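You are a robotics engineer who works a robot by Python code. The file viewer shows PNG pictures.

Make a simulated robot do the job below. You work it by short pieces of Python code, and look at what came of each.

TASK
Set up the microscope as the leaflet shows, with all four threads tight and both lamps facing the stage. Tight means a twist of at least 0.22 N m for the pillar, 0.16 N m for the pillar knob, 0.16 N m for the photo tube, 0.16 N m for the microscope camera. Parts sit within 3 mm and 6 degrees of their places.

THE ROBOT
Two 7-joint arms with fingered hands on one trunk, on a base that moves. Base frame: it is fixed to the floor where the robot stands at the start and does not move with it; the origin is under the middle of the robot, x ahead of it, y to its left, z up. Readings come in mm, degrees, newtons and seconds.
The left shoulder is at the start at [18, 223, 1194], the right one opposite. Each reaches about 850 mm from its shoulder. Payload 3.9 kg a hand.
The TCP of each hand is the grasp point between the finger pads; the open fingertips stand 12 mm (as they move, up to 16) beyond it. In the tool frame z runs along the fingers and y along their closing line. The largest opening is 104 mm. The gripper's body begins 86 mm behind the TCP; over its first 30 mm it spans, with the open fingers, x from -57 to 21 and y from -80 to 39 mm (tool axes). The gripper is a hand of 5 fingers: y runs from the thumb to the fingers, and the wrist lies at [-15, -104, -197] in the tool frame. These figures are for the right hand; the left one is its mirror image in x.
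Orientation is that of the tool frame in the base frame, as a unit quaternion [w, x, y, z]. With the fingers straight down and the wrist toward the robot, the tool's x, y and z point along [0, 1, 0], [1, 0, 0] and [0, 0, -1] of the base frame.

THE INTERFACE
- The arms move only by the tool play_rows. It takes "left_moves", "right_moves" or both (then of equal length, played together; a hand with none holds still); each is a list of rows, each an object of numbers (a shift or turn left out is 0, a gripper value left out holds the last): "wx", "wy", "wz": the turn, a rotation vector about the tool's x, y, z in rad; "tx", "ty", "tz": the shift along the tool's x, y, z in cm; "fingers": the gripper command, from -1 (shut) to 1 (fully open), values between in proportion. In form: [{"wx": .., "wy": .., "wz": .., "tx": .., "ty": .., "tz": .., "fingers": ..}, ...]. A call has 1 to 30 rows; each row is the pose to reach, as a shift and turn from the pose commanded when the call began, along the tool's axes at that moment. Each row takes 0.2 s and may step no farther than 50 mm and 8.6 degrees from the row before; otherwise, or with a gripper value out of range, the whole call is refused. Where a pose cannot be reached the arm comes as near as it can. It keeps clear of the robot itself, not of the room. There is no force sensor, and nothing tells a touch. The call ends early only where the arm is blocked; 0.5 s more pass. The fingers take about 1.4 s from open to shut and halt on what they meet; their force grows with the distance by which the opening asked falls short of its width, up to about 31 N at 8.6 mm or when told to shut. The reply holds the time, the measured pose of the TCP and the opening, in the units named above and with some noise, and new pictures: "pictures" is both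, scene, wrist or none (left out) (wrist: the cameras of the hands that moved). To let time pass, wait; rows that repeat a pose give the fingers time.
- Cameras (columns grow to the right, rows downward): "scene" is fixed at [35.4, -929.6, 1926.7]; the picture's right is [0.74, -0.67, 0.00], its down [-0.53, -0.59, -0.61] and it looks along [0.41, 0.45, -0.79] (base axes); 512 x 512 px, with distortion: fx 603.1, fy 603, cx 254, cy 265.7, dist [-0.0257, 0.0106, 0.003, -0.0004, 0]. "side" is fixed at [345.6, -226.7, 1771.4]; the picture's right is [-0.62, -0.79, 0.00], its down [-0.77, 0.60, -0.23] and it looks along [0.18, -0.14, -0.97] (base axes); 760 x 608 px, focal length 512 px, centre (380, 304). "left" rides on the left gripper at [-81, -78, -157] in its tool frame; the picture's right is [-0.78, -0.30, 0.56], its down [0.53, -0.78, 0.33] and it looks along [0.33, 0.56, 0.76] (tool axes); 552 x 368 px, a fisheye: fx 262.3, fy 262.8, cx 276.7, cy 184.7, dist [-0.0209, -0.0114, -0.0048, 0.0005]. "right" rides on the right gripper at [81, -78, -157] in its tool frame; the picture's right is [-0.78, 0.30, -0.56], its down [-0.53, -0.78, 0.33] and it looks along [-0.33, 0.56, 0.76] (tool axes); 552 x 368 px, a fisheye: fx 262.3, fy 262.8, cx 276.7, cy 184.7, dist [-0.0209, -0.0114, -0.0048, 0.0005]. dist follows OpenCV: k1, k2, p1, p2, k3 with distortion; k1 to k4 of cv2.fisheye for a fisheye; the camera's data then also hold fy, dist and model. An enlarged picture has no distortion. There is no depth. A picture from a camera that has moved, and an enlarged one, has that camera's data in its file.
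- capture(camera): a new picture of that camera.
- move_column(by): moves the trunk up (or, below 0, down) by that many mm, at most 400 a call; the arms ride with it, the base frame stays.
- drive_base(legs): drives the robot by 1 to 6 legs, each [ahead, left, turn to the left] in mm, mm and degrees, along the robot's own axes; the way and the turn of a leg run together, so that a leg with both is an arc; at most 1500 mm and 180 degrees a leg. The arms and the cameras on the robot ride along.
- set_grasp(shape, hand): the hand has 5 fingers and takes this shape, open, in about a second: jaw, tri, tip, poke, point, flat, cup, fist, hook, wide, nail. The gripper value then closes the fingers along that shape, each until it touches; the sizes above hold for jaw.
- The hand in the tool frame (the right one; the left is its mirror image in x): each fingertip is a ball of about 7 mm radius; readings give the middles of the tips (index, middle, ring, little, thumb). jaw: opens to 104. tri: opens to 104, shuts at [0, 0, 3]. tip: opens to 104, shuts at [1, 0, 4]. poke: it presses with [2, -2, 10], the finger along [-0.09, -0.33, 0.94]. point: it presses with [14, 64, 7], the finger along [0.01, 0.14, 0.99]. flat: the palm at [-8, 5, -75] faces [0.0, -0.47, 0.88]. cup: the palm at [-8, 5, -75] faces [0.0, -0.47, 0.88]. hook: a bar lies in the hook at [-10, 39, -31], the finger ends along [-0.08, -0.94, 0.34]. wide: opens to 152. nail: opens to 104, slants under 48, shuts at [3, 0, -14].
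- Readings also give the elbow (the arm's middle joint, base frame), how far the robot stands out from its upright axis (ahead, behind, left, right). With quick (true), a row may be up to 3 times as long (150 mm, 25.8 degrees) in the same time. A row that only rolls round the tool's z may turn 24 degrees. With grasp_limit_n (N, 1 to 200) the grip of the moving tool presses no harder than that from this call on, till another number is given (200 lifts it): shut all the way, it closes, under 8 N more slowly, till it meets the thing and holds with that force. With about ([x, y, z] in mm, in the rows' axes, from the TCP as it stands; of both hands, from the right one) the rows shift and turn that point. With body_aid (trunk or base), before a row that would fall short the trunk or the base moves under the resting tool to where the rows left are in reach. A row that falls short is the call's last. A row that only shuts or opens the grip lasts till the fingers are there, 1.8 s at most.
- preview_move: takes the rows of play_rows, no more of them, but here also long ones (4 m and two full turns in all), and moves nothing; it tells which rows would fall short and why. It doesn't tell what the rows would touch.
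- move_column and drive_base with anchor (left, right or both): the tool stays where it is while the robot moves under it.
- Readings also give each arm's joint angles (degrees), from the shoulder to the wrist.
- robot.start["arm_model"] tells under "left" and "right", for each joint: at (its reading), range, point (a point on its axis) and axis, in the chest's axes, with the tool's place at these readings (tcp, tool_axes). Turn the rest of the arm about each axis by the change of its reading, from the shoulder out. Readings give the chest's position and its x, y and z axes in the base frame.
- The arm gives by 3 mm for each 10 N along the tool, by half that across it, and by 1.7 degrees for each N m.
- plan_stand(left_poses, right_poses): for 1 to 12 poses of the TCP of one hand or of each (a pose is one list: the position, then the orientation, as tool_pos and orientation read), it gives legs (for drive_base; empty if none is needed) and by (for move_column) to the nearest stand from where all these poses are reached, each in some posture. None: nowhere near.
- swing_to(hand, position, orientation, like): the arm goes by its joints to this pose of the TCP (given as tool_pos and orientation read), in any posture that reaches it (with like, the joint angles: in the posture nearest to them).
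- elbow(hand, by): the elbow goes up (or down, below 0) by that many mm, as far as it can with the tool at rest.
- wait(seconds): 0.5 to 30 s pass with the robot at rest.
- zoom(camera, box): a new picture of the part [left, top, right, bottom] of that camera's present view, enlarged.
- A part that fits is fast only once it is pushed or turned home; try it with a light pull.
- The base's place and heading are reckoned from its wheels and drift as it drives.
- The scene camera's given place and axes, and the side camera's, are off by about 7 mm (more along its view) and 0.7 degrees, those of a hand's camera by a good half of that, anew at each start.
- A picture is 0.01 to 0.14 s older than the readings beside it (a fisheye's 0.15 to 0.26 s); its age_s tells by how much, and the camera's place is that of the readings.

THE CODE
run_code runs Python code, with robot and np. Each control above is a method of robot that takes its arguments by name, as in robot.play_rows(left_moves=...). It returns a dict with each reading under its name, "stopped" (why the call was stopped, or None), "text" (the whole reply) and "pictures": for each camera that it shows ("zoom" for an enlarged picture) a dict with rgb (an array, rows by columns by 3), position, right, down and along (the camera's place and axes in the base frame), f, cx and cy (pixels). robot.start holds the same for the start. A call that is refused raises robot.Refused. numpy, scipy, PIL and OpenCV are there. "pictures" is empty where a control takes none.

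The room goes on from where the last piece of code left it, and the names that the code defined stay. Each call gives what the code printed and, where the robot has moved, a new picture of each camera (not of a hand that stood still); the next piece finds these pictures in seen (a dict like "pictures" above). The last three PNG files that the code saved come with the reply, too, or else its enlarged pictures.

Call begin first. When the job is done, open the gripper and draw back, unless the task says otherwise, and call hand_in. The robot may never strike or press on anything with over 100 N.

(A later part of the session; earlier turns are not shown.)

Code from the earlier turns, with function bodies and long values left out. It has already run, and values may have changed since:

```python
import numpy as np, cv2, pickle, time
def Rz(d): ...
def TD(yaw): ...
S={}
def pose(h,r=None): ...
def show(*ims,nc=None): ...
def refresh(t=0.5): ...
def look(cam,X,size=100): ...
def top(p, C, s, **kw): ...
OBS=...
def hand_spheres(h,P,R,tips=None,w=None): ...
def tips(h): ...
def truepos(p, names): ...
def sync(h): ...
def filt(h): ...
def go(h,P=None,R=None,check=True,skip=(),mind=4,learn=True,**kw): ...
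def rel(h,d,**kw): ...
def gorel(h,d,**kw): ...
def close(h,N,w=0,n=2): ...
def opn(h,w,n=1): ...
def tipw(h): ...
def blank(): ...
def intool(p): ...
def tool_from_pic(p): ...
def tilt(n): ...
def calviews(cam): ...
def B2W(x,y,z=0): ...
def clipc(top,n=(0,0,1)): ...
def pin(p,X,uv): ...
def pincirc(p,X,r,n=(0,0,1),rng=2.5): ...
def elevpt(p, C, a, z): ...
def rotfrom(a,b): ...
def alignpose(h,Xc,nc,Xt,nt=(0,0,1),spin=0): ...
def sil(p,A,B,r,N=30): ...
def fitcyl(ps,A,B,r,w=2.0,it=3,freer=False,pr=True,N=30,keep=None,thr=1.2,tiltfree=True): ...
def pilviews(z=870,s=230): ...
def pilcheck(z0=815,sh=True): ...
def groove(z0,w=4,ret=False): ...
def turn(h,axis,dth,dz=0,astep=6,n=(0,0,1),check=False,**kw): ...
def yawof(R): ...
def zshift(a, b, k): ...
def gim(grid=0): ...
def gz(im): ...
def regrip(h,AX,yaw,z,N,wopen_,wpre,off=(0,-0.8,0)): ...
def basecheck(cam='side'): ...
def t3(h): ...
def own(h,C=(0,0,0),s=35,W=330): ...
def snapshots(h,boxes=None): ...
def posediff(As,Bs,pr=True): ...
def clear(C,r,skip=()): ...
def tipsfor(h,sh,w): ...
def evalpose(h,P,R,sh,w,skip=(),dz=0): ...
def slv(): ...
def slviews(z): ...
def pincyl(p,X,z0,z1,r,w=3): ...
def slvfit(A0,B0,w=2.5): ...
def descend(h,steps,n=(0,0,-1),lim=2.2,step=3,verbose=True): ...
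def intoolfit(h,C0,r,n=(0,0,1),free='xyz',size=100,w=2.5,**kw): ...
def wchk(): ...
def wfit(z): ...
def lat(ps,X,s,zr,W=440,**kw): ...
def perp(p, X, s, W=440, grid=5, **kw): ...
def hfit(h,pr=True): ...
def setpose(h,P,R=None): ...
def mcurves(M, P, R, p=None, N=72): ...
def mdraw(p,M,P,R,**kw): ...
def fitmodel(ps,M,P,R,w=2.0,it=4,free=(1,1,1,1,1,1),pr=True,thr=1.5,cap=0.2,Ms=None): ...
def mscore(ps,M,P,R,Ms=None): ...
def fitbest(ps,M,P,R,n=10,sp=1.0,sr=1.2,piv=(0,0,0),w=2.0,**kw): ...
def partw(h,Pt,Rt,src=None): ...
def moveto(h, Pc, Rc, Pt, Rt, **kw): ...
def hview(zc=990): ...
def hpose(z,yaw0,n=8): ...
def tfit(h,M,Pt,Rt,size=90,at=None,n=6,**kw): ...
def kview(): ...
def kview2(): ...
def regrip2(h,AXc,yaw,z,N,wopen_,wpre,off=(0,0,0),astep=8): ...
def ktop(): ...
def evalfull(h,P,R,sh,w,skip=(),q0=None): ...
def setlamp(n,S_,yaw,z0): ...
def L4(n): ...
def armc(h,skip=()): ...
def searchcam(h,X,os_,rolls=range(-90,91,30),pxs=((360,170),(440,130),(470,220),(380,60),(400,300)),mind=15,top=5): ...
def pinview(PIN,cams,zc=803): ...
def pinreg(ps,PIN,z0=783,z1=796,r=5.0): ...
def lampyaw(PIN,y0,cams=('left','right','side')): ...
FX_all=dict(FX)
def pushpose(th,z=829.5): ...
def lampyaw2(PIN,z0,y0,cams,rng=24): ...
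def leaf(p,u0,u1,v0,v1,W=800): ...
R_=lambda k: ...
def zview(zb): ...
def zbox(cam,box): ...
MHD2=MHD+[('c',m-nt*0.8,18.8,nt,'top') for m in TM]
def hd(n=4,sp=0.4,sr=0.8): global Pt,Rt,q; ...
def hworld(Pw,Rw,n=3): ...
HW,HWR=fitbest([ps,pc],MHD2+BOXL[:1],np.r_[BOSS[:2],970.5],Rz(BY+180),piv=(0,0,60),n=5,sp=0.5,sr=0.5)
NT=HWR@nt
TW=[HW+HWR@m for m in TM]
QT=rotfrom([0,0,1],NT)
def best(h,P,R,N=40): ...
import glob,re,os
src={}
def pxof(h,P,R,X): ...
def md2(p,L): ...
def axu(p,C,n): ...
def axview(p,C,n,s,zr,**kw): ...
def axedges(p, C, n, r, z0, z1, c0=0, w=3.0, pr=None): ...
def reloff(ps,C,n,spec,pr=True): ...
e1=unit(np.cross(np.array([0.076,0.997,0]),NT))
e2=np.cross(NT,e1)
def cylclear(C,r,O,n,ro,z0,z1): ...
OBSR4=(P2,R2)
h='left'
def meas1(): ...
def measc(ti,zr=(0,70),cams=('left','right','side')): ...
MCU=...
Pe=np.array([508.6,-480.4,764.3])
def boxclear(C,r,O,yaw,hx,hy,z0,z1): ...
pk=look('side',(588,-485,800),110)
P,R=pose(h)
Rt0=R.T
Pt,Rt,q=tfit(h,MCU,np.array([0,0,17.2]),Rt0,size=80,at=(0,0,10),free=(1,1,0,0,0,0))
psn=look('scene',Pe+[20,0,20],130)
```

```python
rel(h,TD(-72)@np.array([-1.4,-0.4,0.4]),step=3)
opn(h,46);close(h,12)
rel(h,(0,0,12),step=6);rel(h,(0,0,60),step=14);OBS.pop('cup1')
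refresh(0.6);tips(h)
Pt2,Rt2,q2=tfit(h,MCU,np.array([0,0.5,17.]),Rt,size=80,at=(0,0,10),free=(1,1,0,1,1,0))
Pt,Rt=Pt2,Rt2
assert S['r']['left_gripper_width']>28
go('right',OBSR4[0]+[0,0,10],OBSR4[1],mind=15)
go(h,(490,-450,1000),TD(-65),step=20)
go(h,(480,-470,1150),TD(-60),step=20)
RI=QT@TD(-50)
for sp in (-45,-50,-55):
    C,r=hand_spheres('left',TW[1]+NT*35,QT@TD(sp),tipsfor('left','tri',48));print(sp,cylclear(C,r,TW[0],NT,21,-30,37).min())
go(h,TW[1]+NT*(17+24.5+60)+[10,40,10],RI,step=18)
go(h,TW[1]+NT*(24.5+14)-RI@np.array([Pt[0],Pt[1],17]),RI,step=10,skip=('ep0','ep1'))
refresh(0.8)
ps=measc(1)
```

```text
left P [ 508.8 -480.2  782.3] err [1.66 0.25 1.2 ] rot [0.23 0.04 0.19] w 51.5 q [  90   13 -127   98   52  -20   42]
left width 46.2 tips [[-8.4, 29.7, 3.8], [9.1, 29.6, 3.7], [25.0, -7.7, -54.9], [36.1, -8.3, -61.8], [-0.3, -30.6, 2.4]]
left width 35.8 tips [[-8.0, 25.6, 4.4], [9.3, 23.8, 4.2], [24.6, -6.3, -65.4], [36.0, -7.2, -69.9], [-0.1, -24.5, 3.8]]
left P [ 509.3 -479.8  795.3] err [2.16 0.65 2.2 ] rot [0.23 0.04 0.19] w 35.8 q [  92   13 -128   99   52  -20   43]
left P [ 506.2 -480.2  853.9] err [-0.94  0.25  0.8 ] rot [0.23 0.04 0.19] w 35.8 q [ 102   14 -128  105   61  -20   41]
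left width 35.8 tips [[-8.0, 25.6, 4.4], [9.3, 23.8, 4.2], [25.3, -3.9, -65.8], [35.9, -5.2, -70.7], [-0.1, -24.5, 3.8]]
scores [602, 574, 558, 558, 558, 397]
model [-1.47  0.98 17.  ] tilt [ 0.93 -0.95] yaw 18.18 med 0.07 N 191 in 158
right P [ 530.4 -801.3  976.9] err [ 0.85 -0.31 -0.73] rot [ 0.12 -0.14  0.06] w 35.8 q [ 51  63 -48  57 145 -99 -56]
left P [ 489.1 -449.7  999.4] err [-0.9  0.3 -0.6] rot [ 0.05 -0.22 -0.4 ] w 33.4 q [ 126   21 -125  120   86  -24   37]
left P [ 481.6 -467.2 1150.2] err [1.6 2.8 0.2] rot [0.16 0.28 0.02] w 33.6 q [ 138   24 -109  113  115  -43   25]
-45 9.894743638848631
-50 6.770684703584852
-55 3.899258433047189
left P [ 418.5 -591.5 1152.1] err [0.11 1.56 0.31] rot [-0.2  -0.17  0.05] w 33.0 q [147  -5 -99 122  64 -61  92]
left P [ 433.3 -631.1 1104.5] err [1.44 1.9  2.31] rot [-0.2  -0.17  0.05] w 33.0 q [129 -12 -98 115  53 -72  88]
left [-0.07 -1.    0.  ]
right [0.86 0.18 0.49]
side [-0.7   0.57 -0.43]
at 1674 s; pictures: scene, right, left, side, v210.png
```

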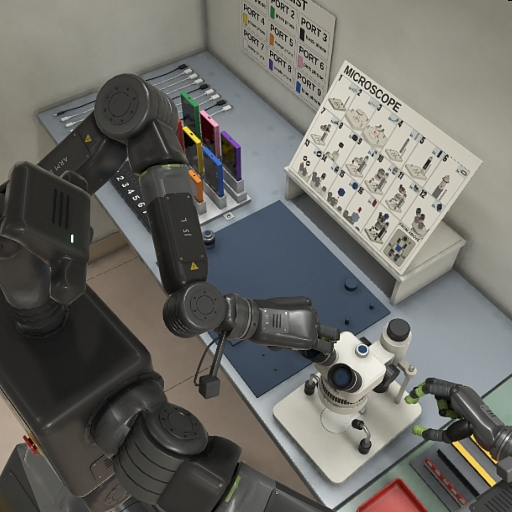

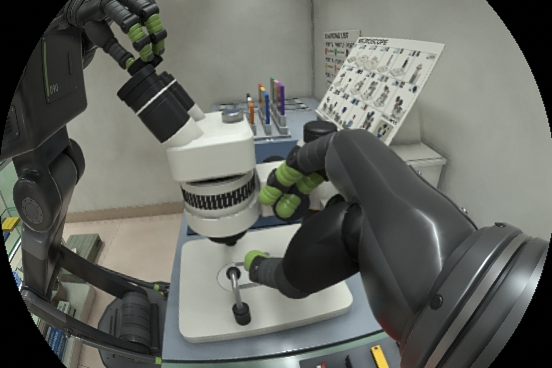

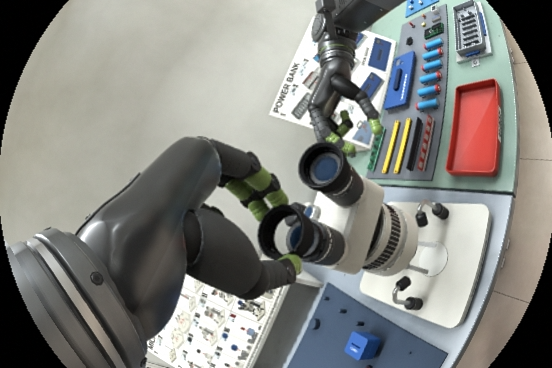

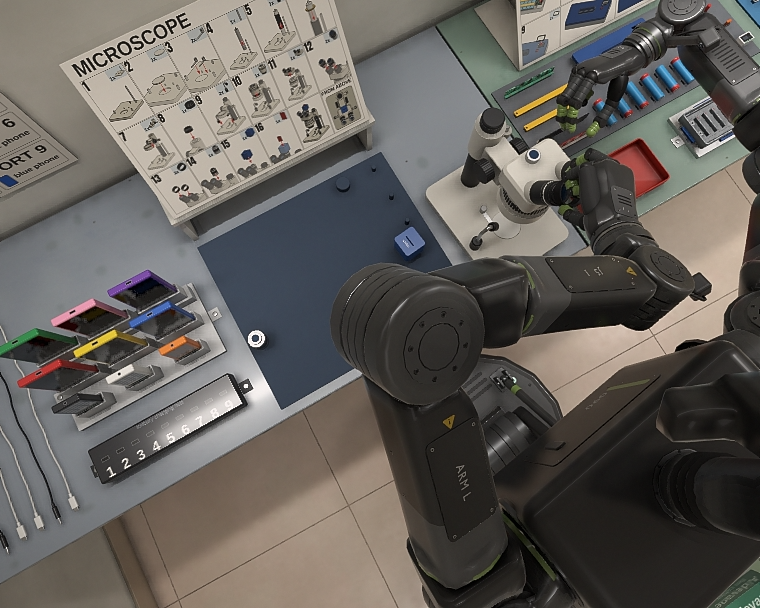

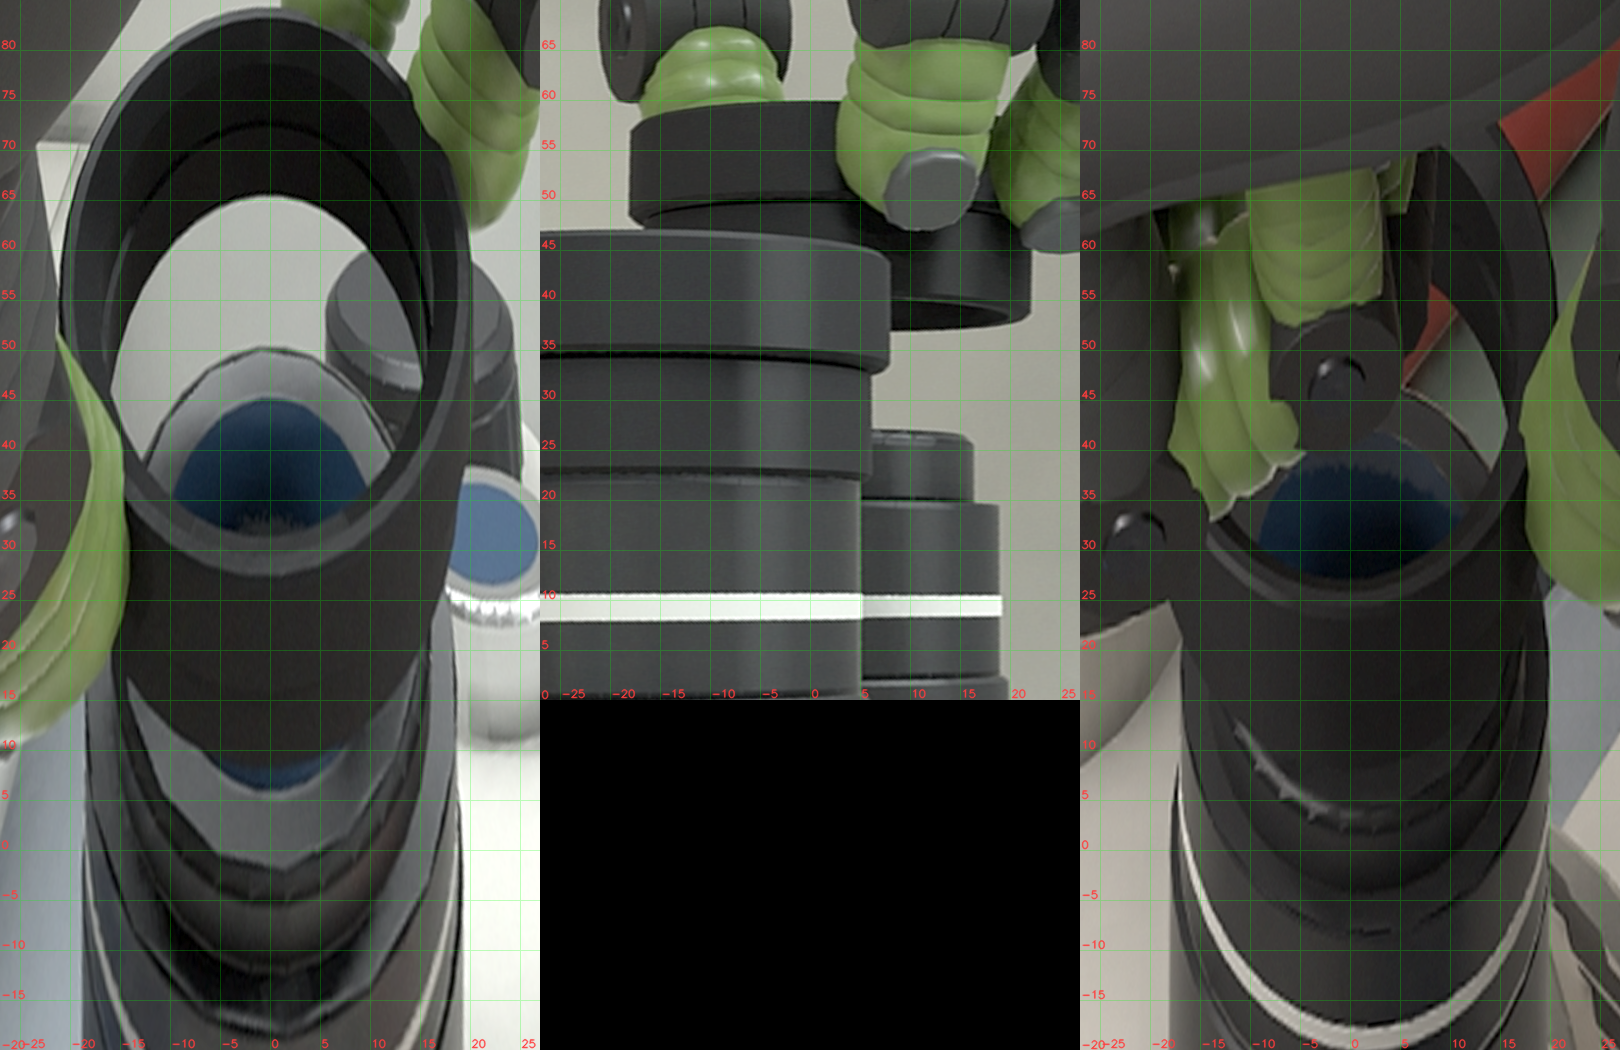

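```python
rel(h,-2.15*e1-0.5*e2-9.4*NT,step=4)
refresh(0.8)
ps=measc(1)
for c,p in ps.items():axedges(p,TW[1],NT,18.45,4,14,pr=c+' collar',w=2)
axedges(ps['right'],TW[1],NT,19.35,31,36,pr='cup R',w=2);axedges(ps['left'],TW[1],NT,20.85,40,48,pr='cup L',w=2);axedges(ps['side'],TW[1],NT,20.85,38,46,pr='cup S',w=2,c0=1)
```

```text
left P [ 436.2 -633.6 1092.7] err [ 1.53  0.09 -0.28] rot [-0.17 -0.02  0.17] w 33.0 q [123 -12 -97 115  49 -76  85]
left [-0.07 -1.    0.  ]
right [0.86 0.18 0.49]
side [-0.7   0.57 -0.43]
left collar centre -1.05 r 19.66 (exp 18.71) slopes 3.0 5.0 edges -20.71 18.61 sc 1.4 2.4 u [-0.07 -1.    0.  ]
right collar centre 0.93 r 17.96 (exp 18.48) slopes -5.0 0.0 edges -17.03 18.88 sc 1.1 2.3 u [0.86 0.18 0.49]
side collar centre 1.40 r 18.41 (exp 18.46) slopes 3.5 0.0 edges -17.01 19.81 sc 2.4 2.2 u [-0.7   0.57 -0.43]
cup R centre -0.37 r 18.76 (exp 19.39) slopes -5.0 -4.0 edges -19.14 18.39 sc 1.1 2.5 u [0.86 0.18 0.49]
cup L centre 0.28 r 21.05 (exp 21.23) slopes 5.0 -5.0 edges -20.78 21.33 sc 2.9 2.3 u [-0.07 -1.    0.  ]
cup S centre 0.78 r 19.10 (exp 20.87) slopes 0.0 5.0 edges -18.32 19.87 sc 1.1 1.5 u [-0.7   0.57 -0.43]
at 1677 s; pictures: scene, left, side, v211.png
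```

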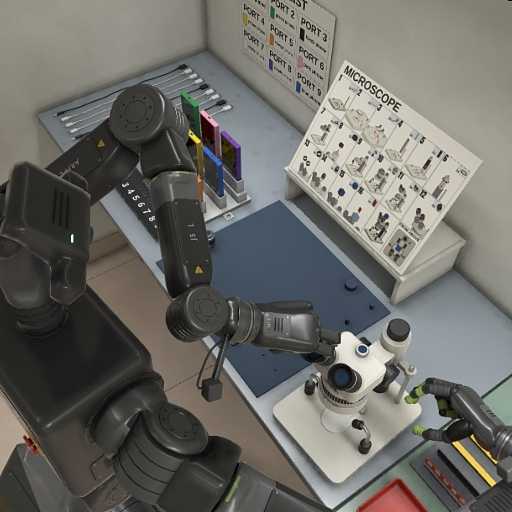

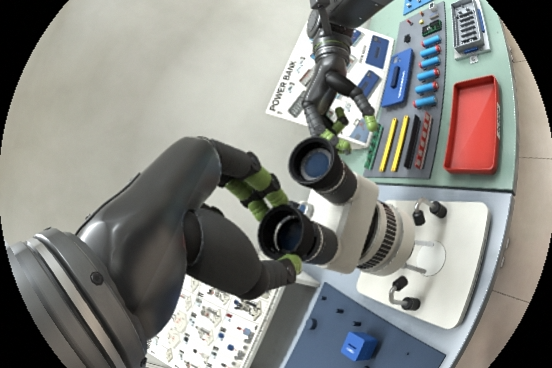

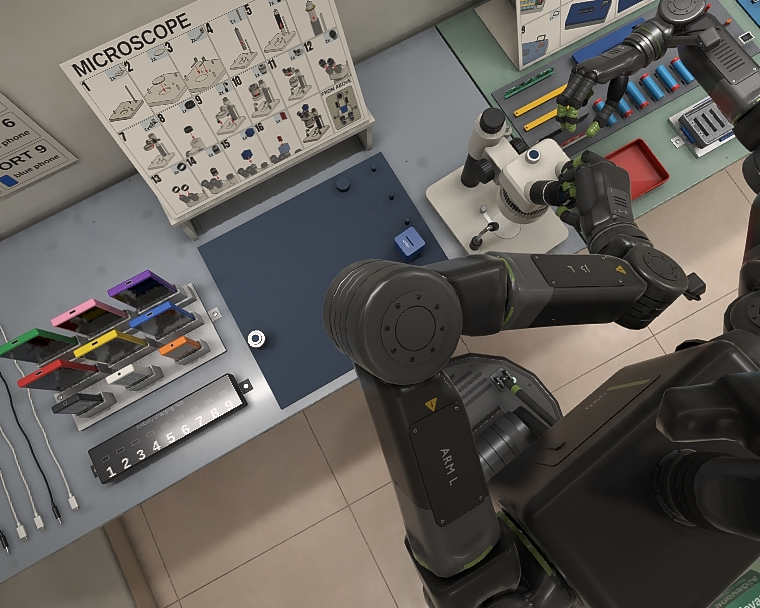

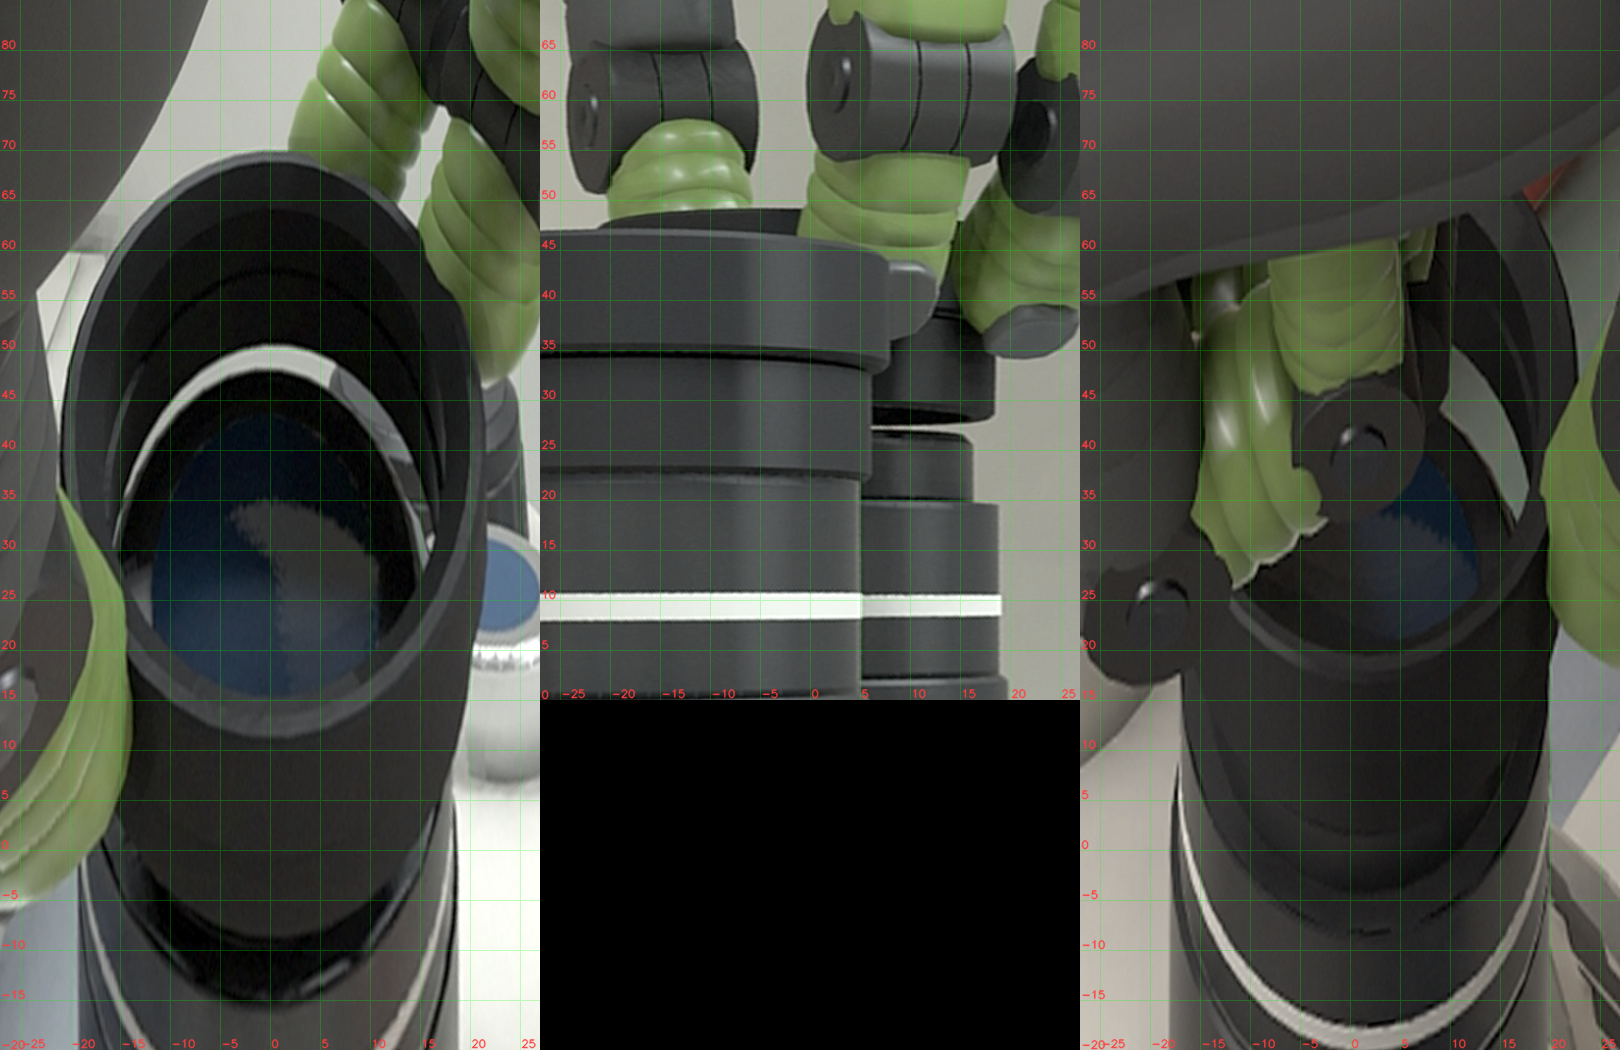

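```python
rel(h,1.1*e1+0.45*e2,step=3)
refresh(0.8)
ps=measc(1)
axedges(ps['left'],TW[1],NT,18.8,-12,-2,pr='tube L',w=2)
axedges(ps['right'],TW[1],NT,19.35,30,34,pr='cup R',w=2);axedges(ps['left'],TW[1],NT,20.85,38,44,pr='cup L',w=2)
```

```text
left P [ 436.1 -633.5 1095.1] err [ 0.45 -0.18  1.57] rot [-0.14  0.09 -0.09] w 33.0 q [121 -12 -96 115  48 -77  84]
left [-0.07 -1.   -0.  ]
right [0.85 0.18 0.49]
side [-0.7   0.57 -0.43]
tube L centre -1.20 r 19.13 (exp 19.08) slopes -0.5 1.0 edges -20.33 17.93 sc 2.5 3.0 u [-0.07 -1.   -0.  ]
cup R centre -0.02 r 20.26 (exp 19.39) slopes -4.0 1.5 edges -20.29 20.24 sc 0.9 2.8 u [0.85 0.18 0.49]
cup L centre -1.00 r 21.08 (exp 21.23) slopes 2.0 -1.0 edges -22.08 20.08 sc 2.7 2.1 u [-0.07 -1.   -0.  ]
at 1678 s; pictures: scene, side, v212.png
```

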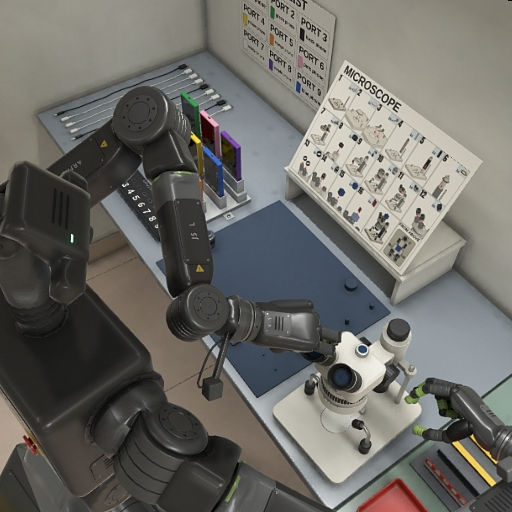

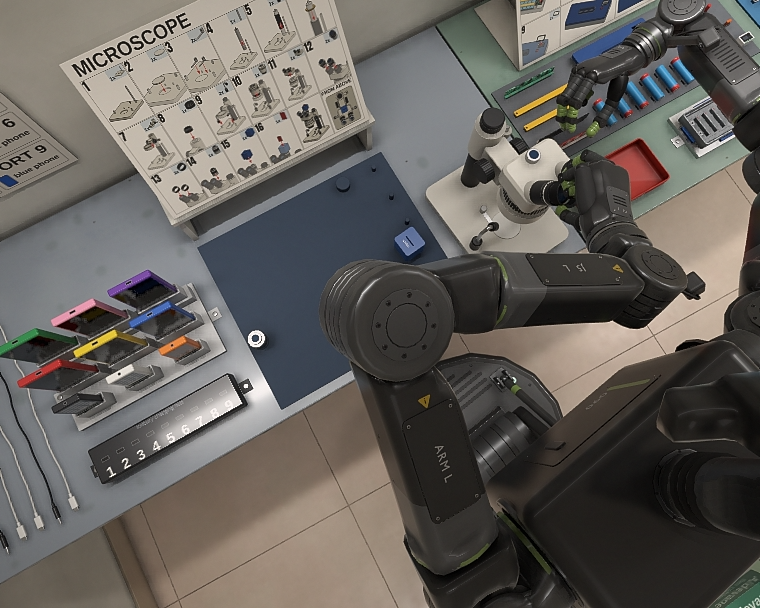

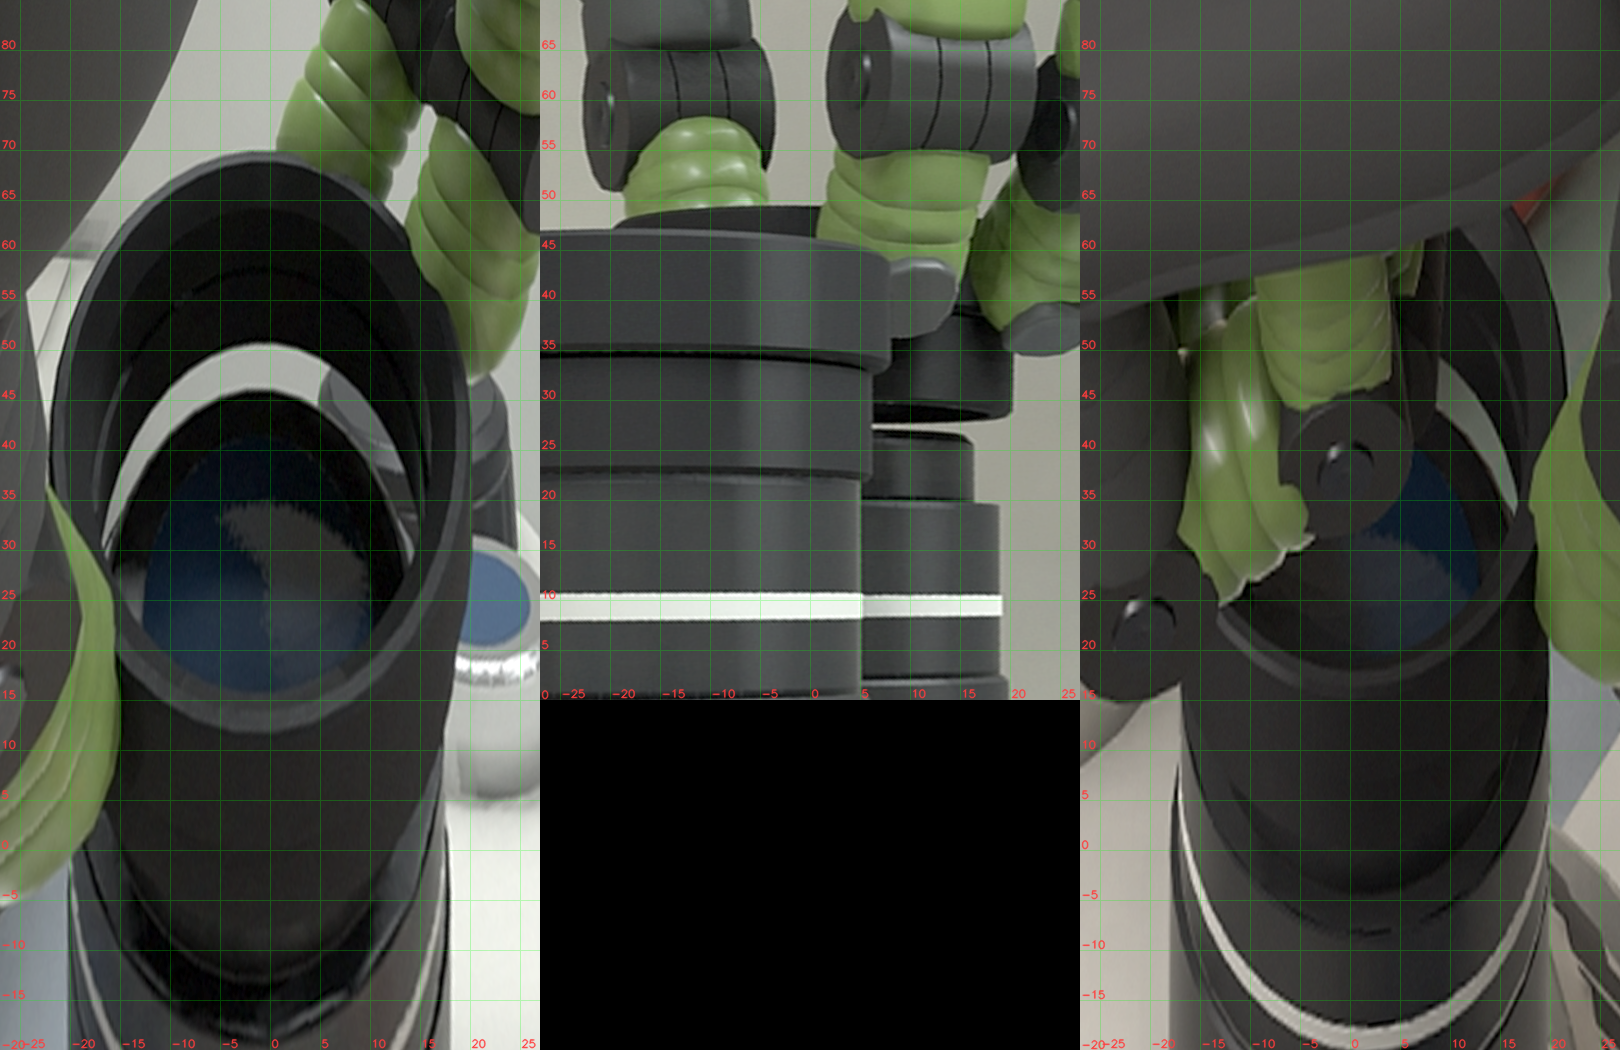

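```python
rel(h,-0.25*e1-2*NT,step=3,verbose=False)
ok=descend(h,[2,2,2,1.5],n=-NT,lim=2.8)
refresh(0.6);tips(h)
ps=measc(1)
```

```text
z 1090.5 lag -0.7 side [ 1.9 -0.6  1.1] rot [-0.1  0.1  0.1] w 33.0
z 1090.3 lag 1.9 side [ 0.7 -0.8  0.4] rot [-0.   0.   0.1] w 33.6
z 1086.2 lag -1.0 side [ 1.  -1.1  0.6] rot [-0.2  0.1  0. ] w 33.6
z 1085.9 lag 0.1 side [ 1.  -1.4  0.6] rot [-0.1 -0.   0.1] w 33.6
left width 33.6 tips [[-8.0, 25.6, 4.4], [8.3, 23.3, 3.6], [25.3, -3.9, -65.8], [36.9, -4.8, -71.2], [0.2, -24.4, 3.1]]
left [-0.06 -1.    0.01]
right [0.86 0.18 0.49]
side [-0.7   0.57 -0.43]
at 1682 s; pictures: scene, left, side, v213.png
```

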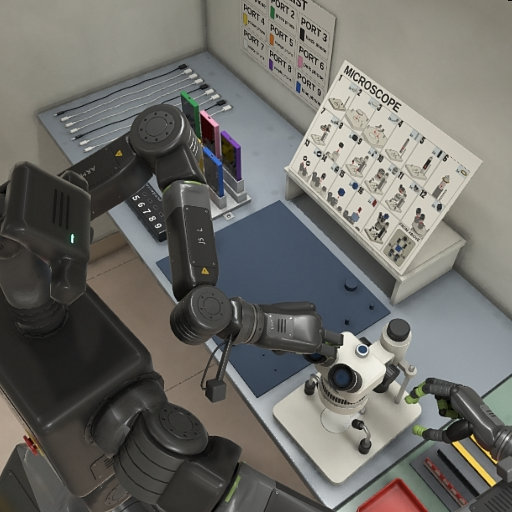

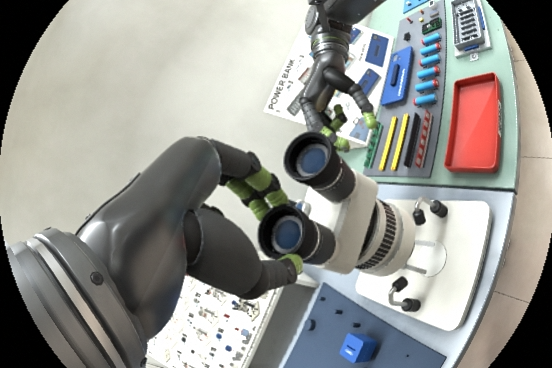

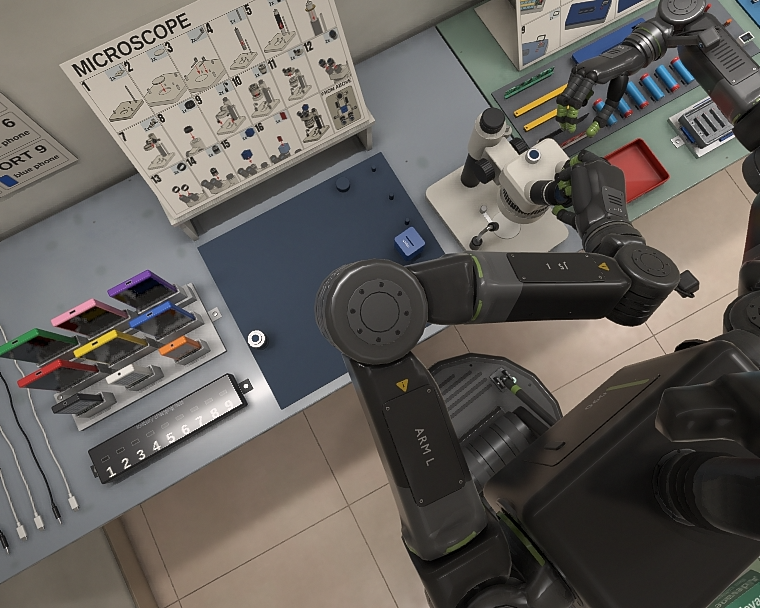

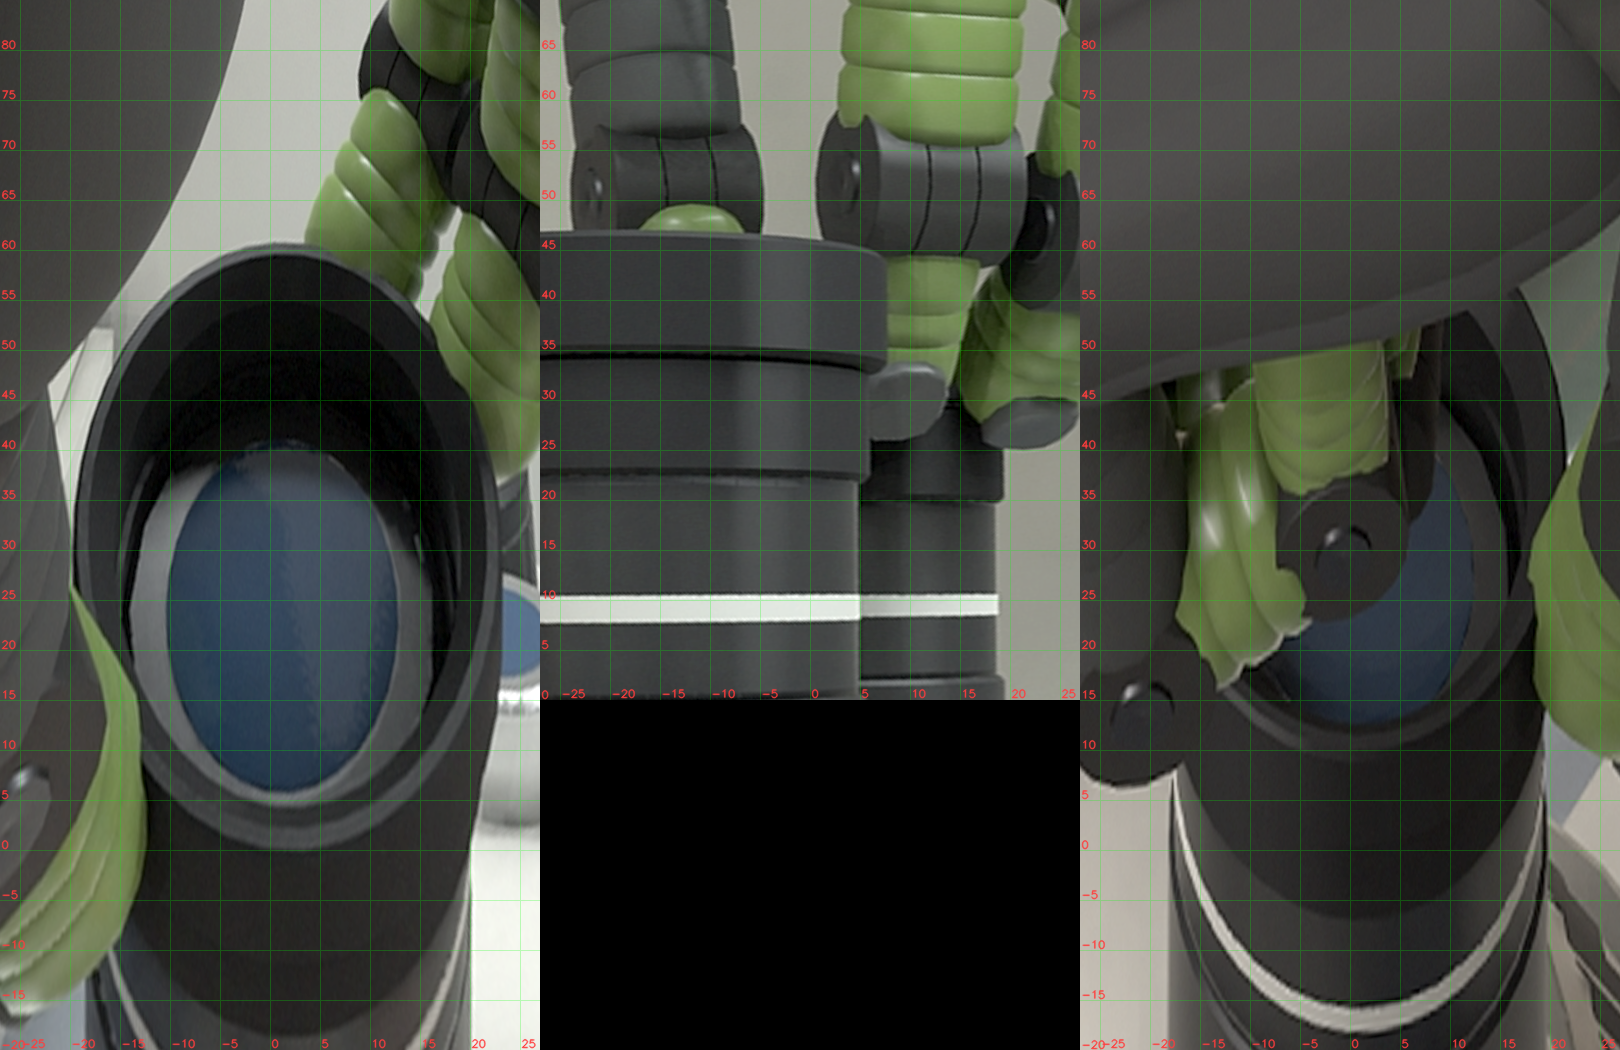

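```python
descend(h,[0.7],n=-NT,lim=3)
opn(h,48)
rel(h,NT*40,step=10)
OBS['ep1']=(*(TW[1]+NT*22)[:2],30,1040,1096)
go(h,TW[1]+NT*100+[20,70,0],QT@TD(-55),step=18)
go(h,(520,-400,1120),TD(-55),step=25)
refresh(0.6)
pA=look('right',TW[1]+NT*20,80);im1=axview(pA,TW[1],NT,27,(-5,50),grid=5,W=550,gamma=0.75)
pS=look('side',(490,-672,1040),190);pC=look('scene',(490,-672,1040),190)
print(MHD2)
show(im1,mdraw(pS,MHD2,HW,HWR),mdraw(pC,MHD2,HW,HWR),nc=3)
```

```text
z 1086.7 lag 1.6 side [ 1.2 -1.   0.7] rot [-0.3  0.   0. ] w 33.6
left width 47.8 tips [[-9.4, 31.1, 4.3], [7.2, 30.2, 4.3], [24.9, -7.0, -56.2], [37.3, -7.8, -63.8], [1.2, -31.6, 3.5]]
left P [ 419.8 -631.9 1120.6] err [-0.73  0.34  1.41] rot [-0.14 -0.03  0.06] w 47.8 q [115 -12 -86 116  48 -87  76]
left P [ 428.9 -560.4 1140.5] err [-0.24  2.72  0.  ] rot [-0.44  0.05 -0.05] w 47.8 q [119   3 -86 127  54 -80  71]
left P [ 520.4 -398.5 1120.2] err [0.4 1.5 0.2] rot [ 0.14 -0.07 -0.2 ] w 47.8 q [107  37 -82 115  92 -67  28]
[('c', (-26, 0, 60.3), 7.9, (0, 0, 1), 'face'), ('c', array([45.45, 31.  , 83.2 ]), 15.17, array([0.5 , 0.  , 0.87]), 'face'), ('c', array([ 45.45, -31.  ,  83.2 ]), 15.17, array([0.5 , 0.  , 0.87]), 'face'), ('s', array([32.95, 31.  , 61.55]), array([43.95, 31.  , 80.6 ]), 18.8), ('s', array([ 32.95, -31.  ,  61.55]), array([ 43.95, -31.  ,  80.6 ]), 18.8), ('c', array([31.45, 31.  , 58.95]), 18.8, array([0.5 , 0.  , 0.87]), 'front'), ('c', array([ 31.45, -31.  ,  58.95]), 18.8, array([0.5 , 0.  , 0.87]), 'front'), ('c', array([45.05, 31.  , 82.51]), 18.8, array([0.5 , 0.  , 0.87]), 'top'), ('c', array([ 45.05, -31.  ,  82.51]), 18.8, array([0.5 , 0.  , 0.87]), 'top')]
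at 1690 s; pictures: scene, left, side
```

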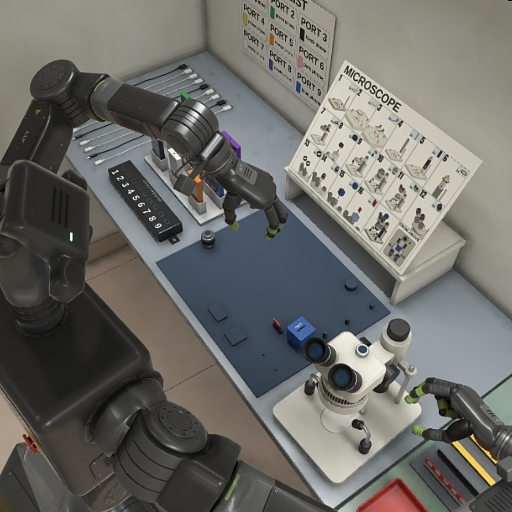

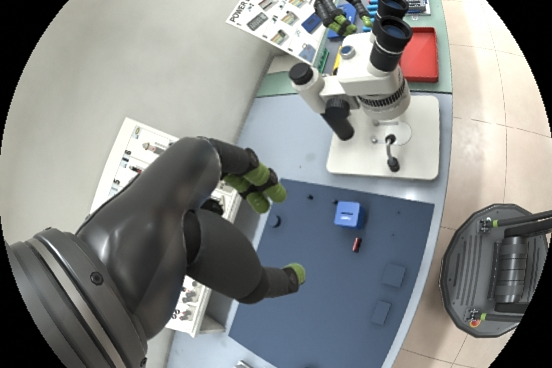

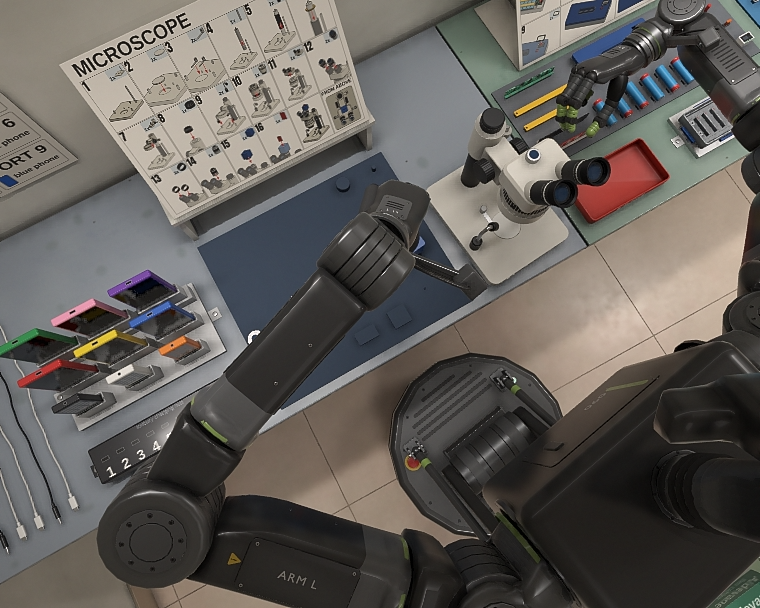

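```python
ntv=np.array([0.5,0,np.sqrt(0.75)])
MH3=[('c',(-26,0,60.3),7.9,(0,0,1),'face')]
for v in (31,-31):
    m=np.array([45.45,v,83.2])
    MH3+=[('c',m+ntv*24.3,11.45,ntv,'face'),('c',m+ntv*36.3,20.1,ntv,'face'),('s',m-ntv*24,m-ntv*2,18.8),('c',m-ntv*28,18.8,ntv,'front')]
def headfit(cams=('side','scene'),P=None,R=None,free=(1,1,1,0,0,1),M=None,draw=True):
    ps=[look(c,(490,-672,1050),190) for c in cams];M=M or MH3
    P2,R2=fitbest(ps,M,HW if P is None else P,HWR if R is None else R,n=5,sp=0.5,sr=1.0,free=free)
    return P2,R2,[mdraw(p,M,P2,R2) for p in ps]
P2,R2,ims=headfit()
show(im1,*ims,nc=3)
print(sorted(glob.glob('v*.png'),key=os.path.getmtime)[-3:])
```

```text
scores [3040, 3039, 3037, 3035, 3034]
model [ 501.94 -670.88  970.83] tilt [-0.12 -0.15] yaw 175.81 med 0.21 N 945 in 570
['v213.png', 'v214.png', 'v215.png']
at 1690 s; pictures: none, as the robot has not moved
```

```python
print(os.getcwd(),len(os.listdir('.')),sum(os.path.getsize(f) for f in os.listdir('.') if os.path.isfile(f))/1e6)
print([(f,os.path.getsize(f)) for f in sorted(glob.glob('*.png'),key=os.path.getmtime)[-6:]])
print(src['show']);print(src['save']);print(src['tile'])
```

```text
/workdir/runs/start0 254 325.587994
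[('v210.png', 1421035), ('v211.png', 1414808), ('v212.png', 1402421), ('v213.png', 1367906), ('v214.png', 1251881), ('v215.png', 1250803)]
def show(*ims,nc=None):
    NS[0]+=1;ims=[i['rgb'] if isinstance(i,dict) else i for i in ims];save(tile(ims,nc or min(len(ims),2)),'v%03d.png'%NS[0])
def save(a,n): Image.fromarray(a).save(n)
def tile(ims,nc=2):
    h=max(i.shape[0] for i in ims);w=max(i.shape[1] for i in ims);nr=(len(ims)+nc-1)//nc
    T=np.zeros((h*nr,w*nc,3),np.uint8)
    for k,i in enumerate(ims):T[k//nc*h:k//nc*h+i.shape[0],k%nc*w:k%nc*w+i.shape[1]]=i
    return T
at 1690 s; pictures: none, as the robot has not moved
```

View /workdir/runs/start0/v215.png

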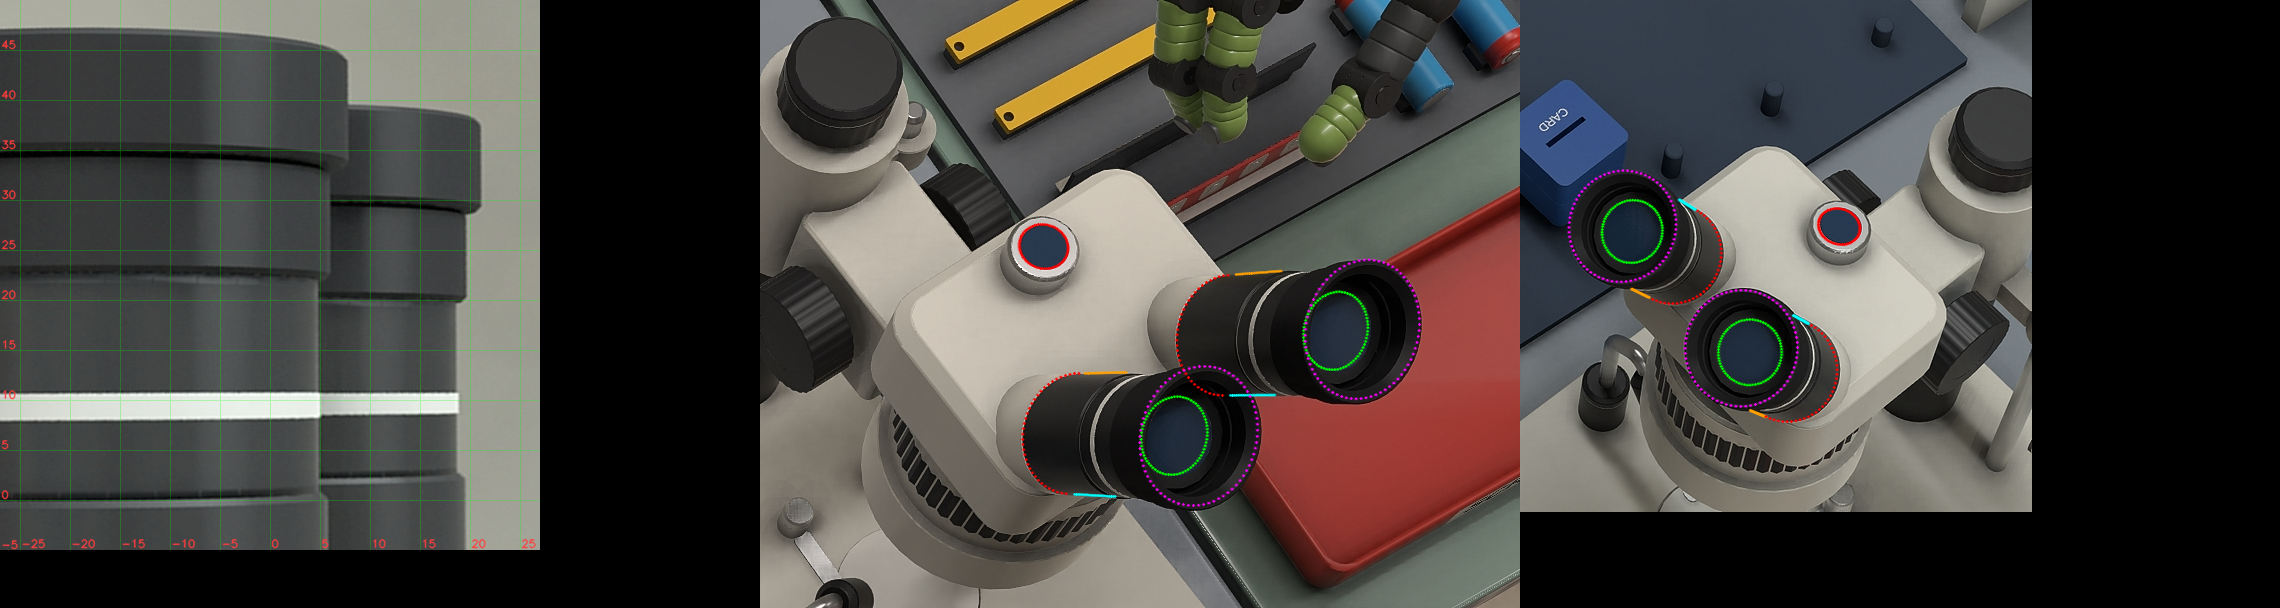

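```python
old=[f for f in glob.glob('v[0-9][0-9][0-9].png') if int(f[1:4])<=200]
for f in old: os.remove(f)
print(len(old),len(os.listdir('.')))
PTB=np.array(FX_all['ptube'])
a=look('side',PTB-[0,0,22],80);b=look('scene',PTB-[0,0,22],80);c=look('side',(528,-672.8,1028),50);d=look('right',(528,-672.8,1028),50)
show(a['rgb'],b['rgb'],c['rgb'],d['rgb'],nc=2)
```

```text
200 54
at 1690 s; pictures: v216.png
```

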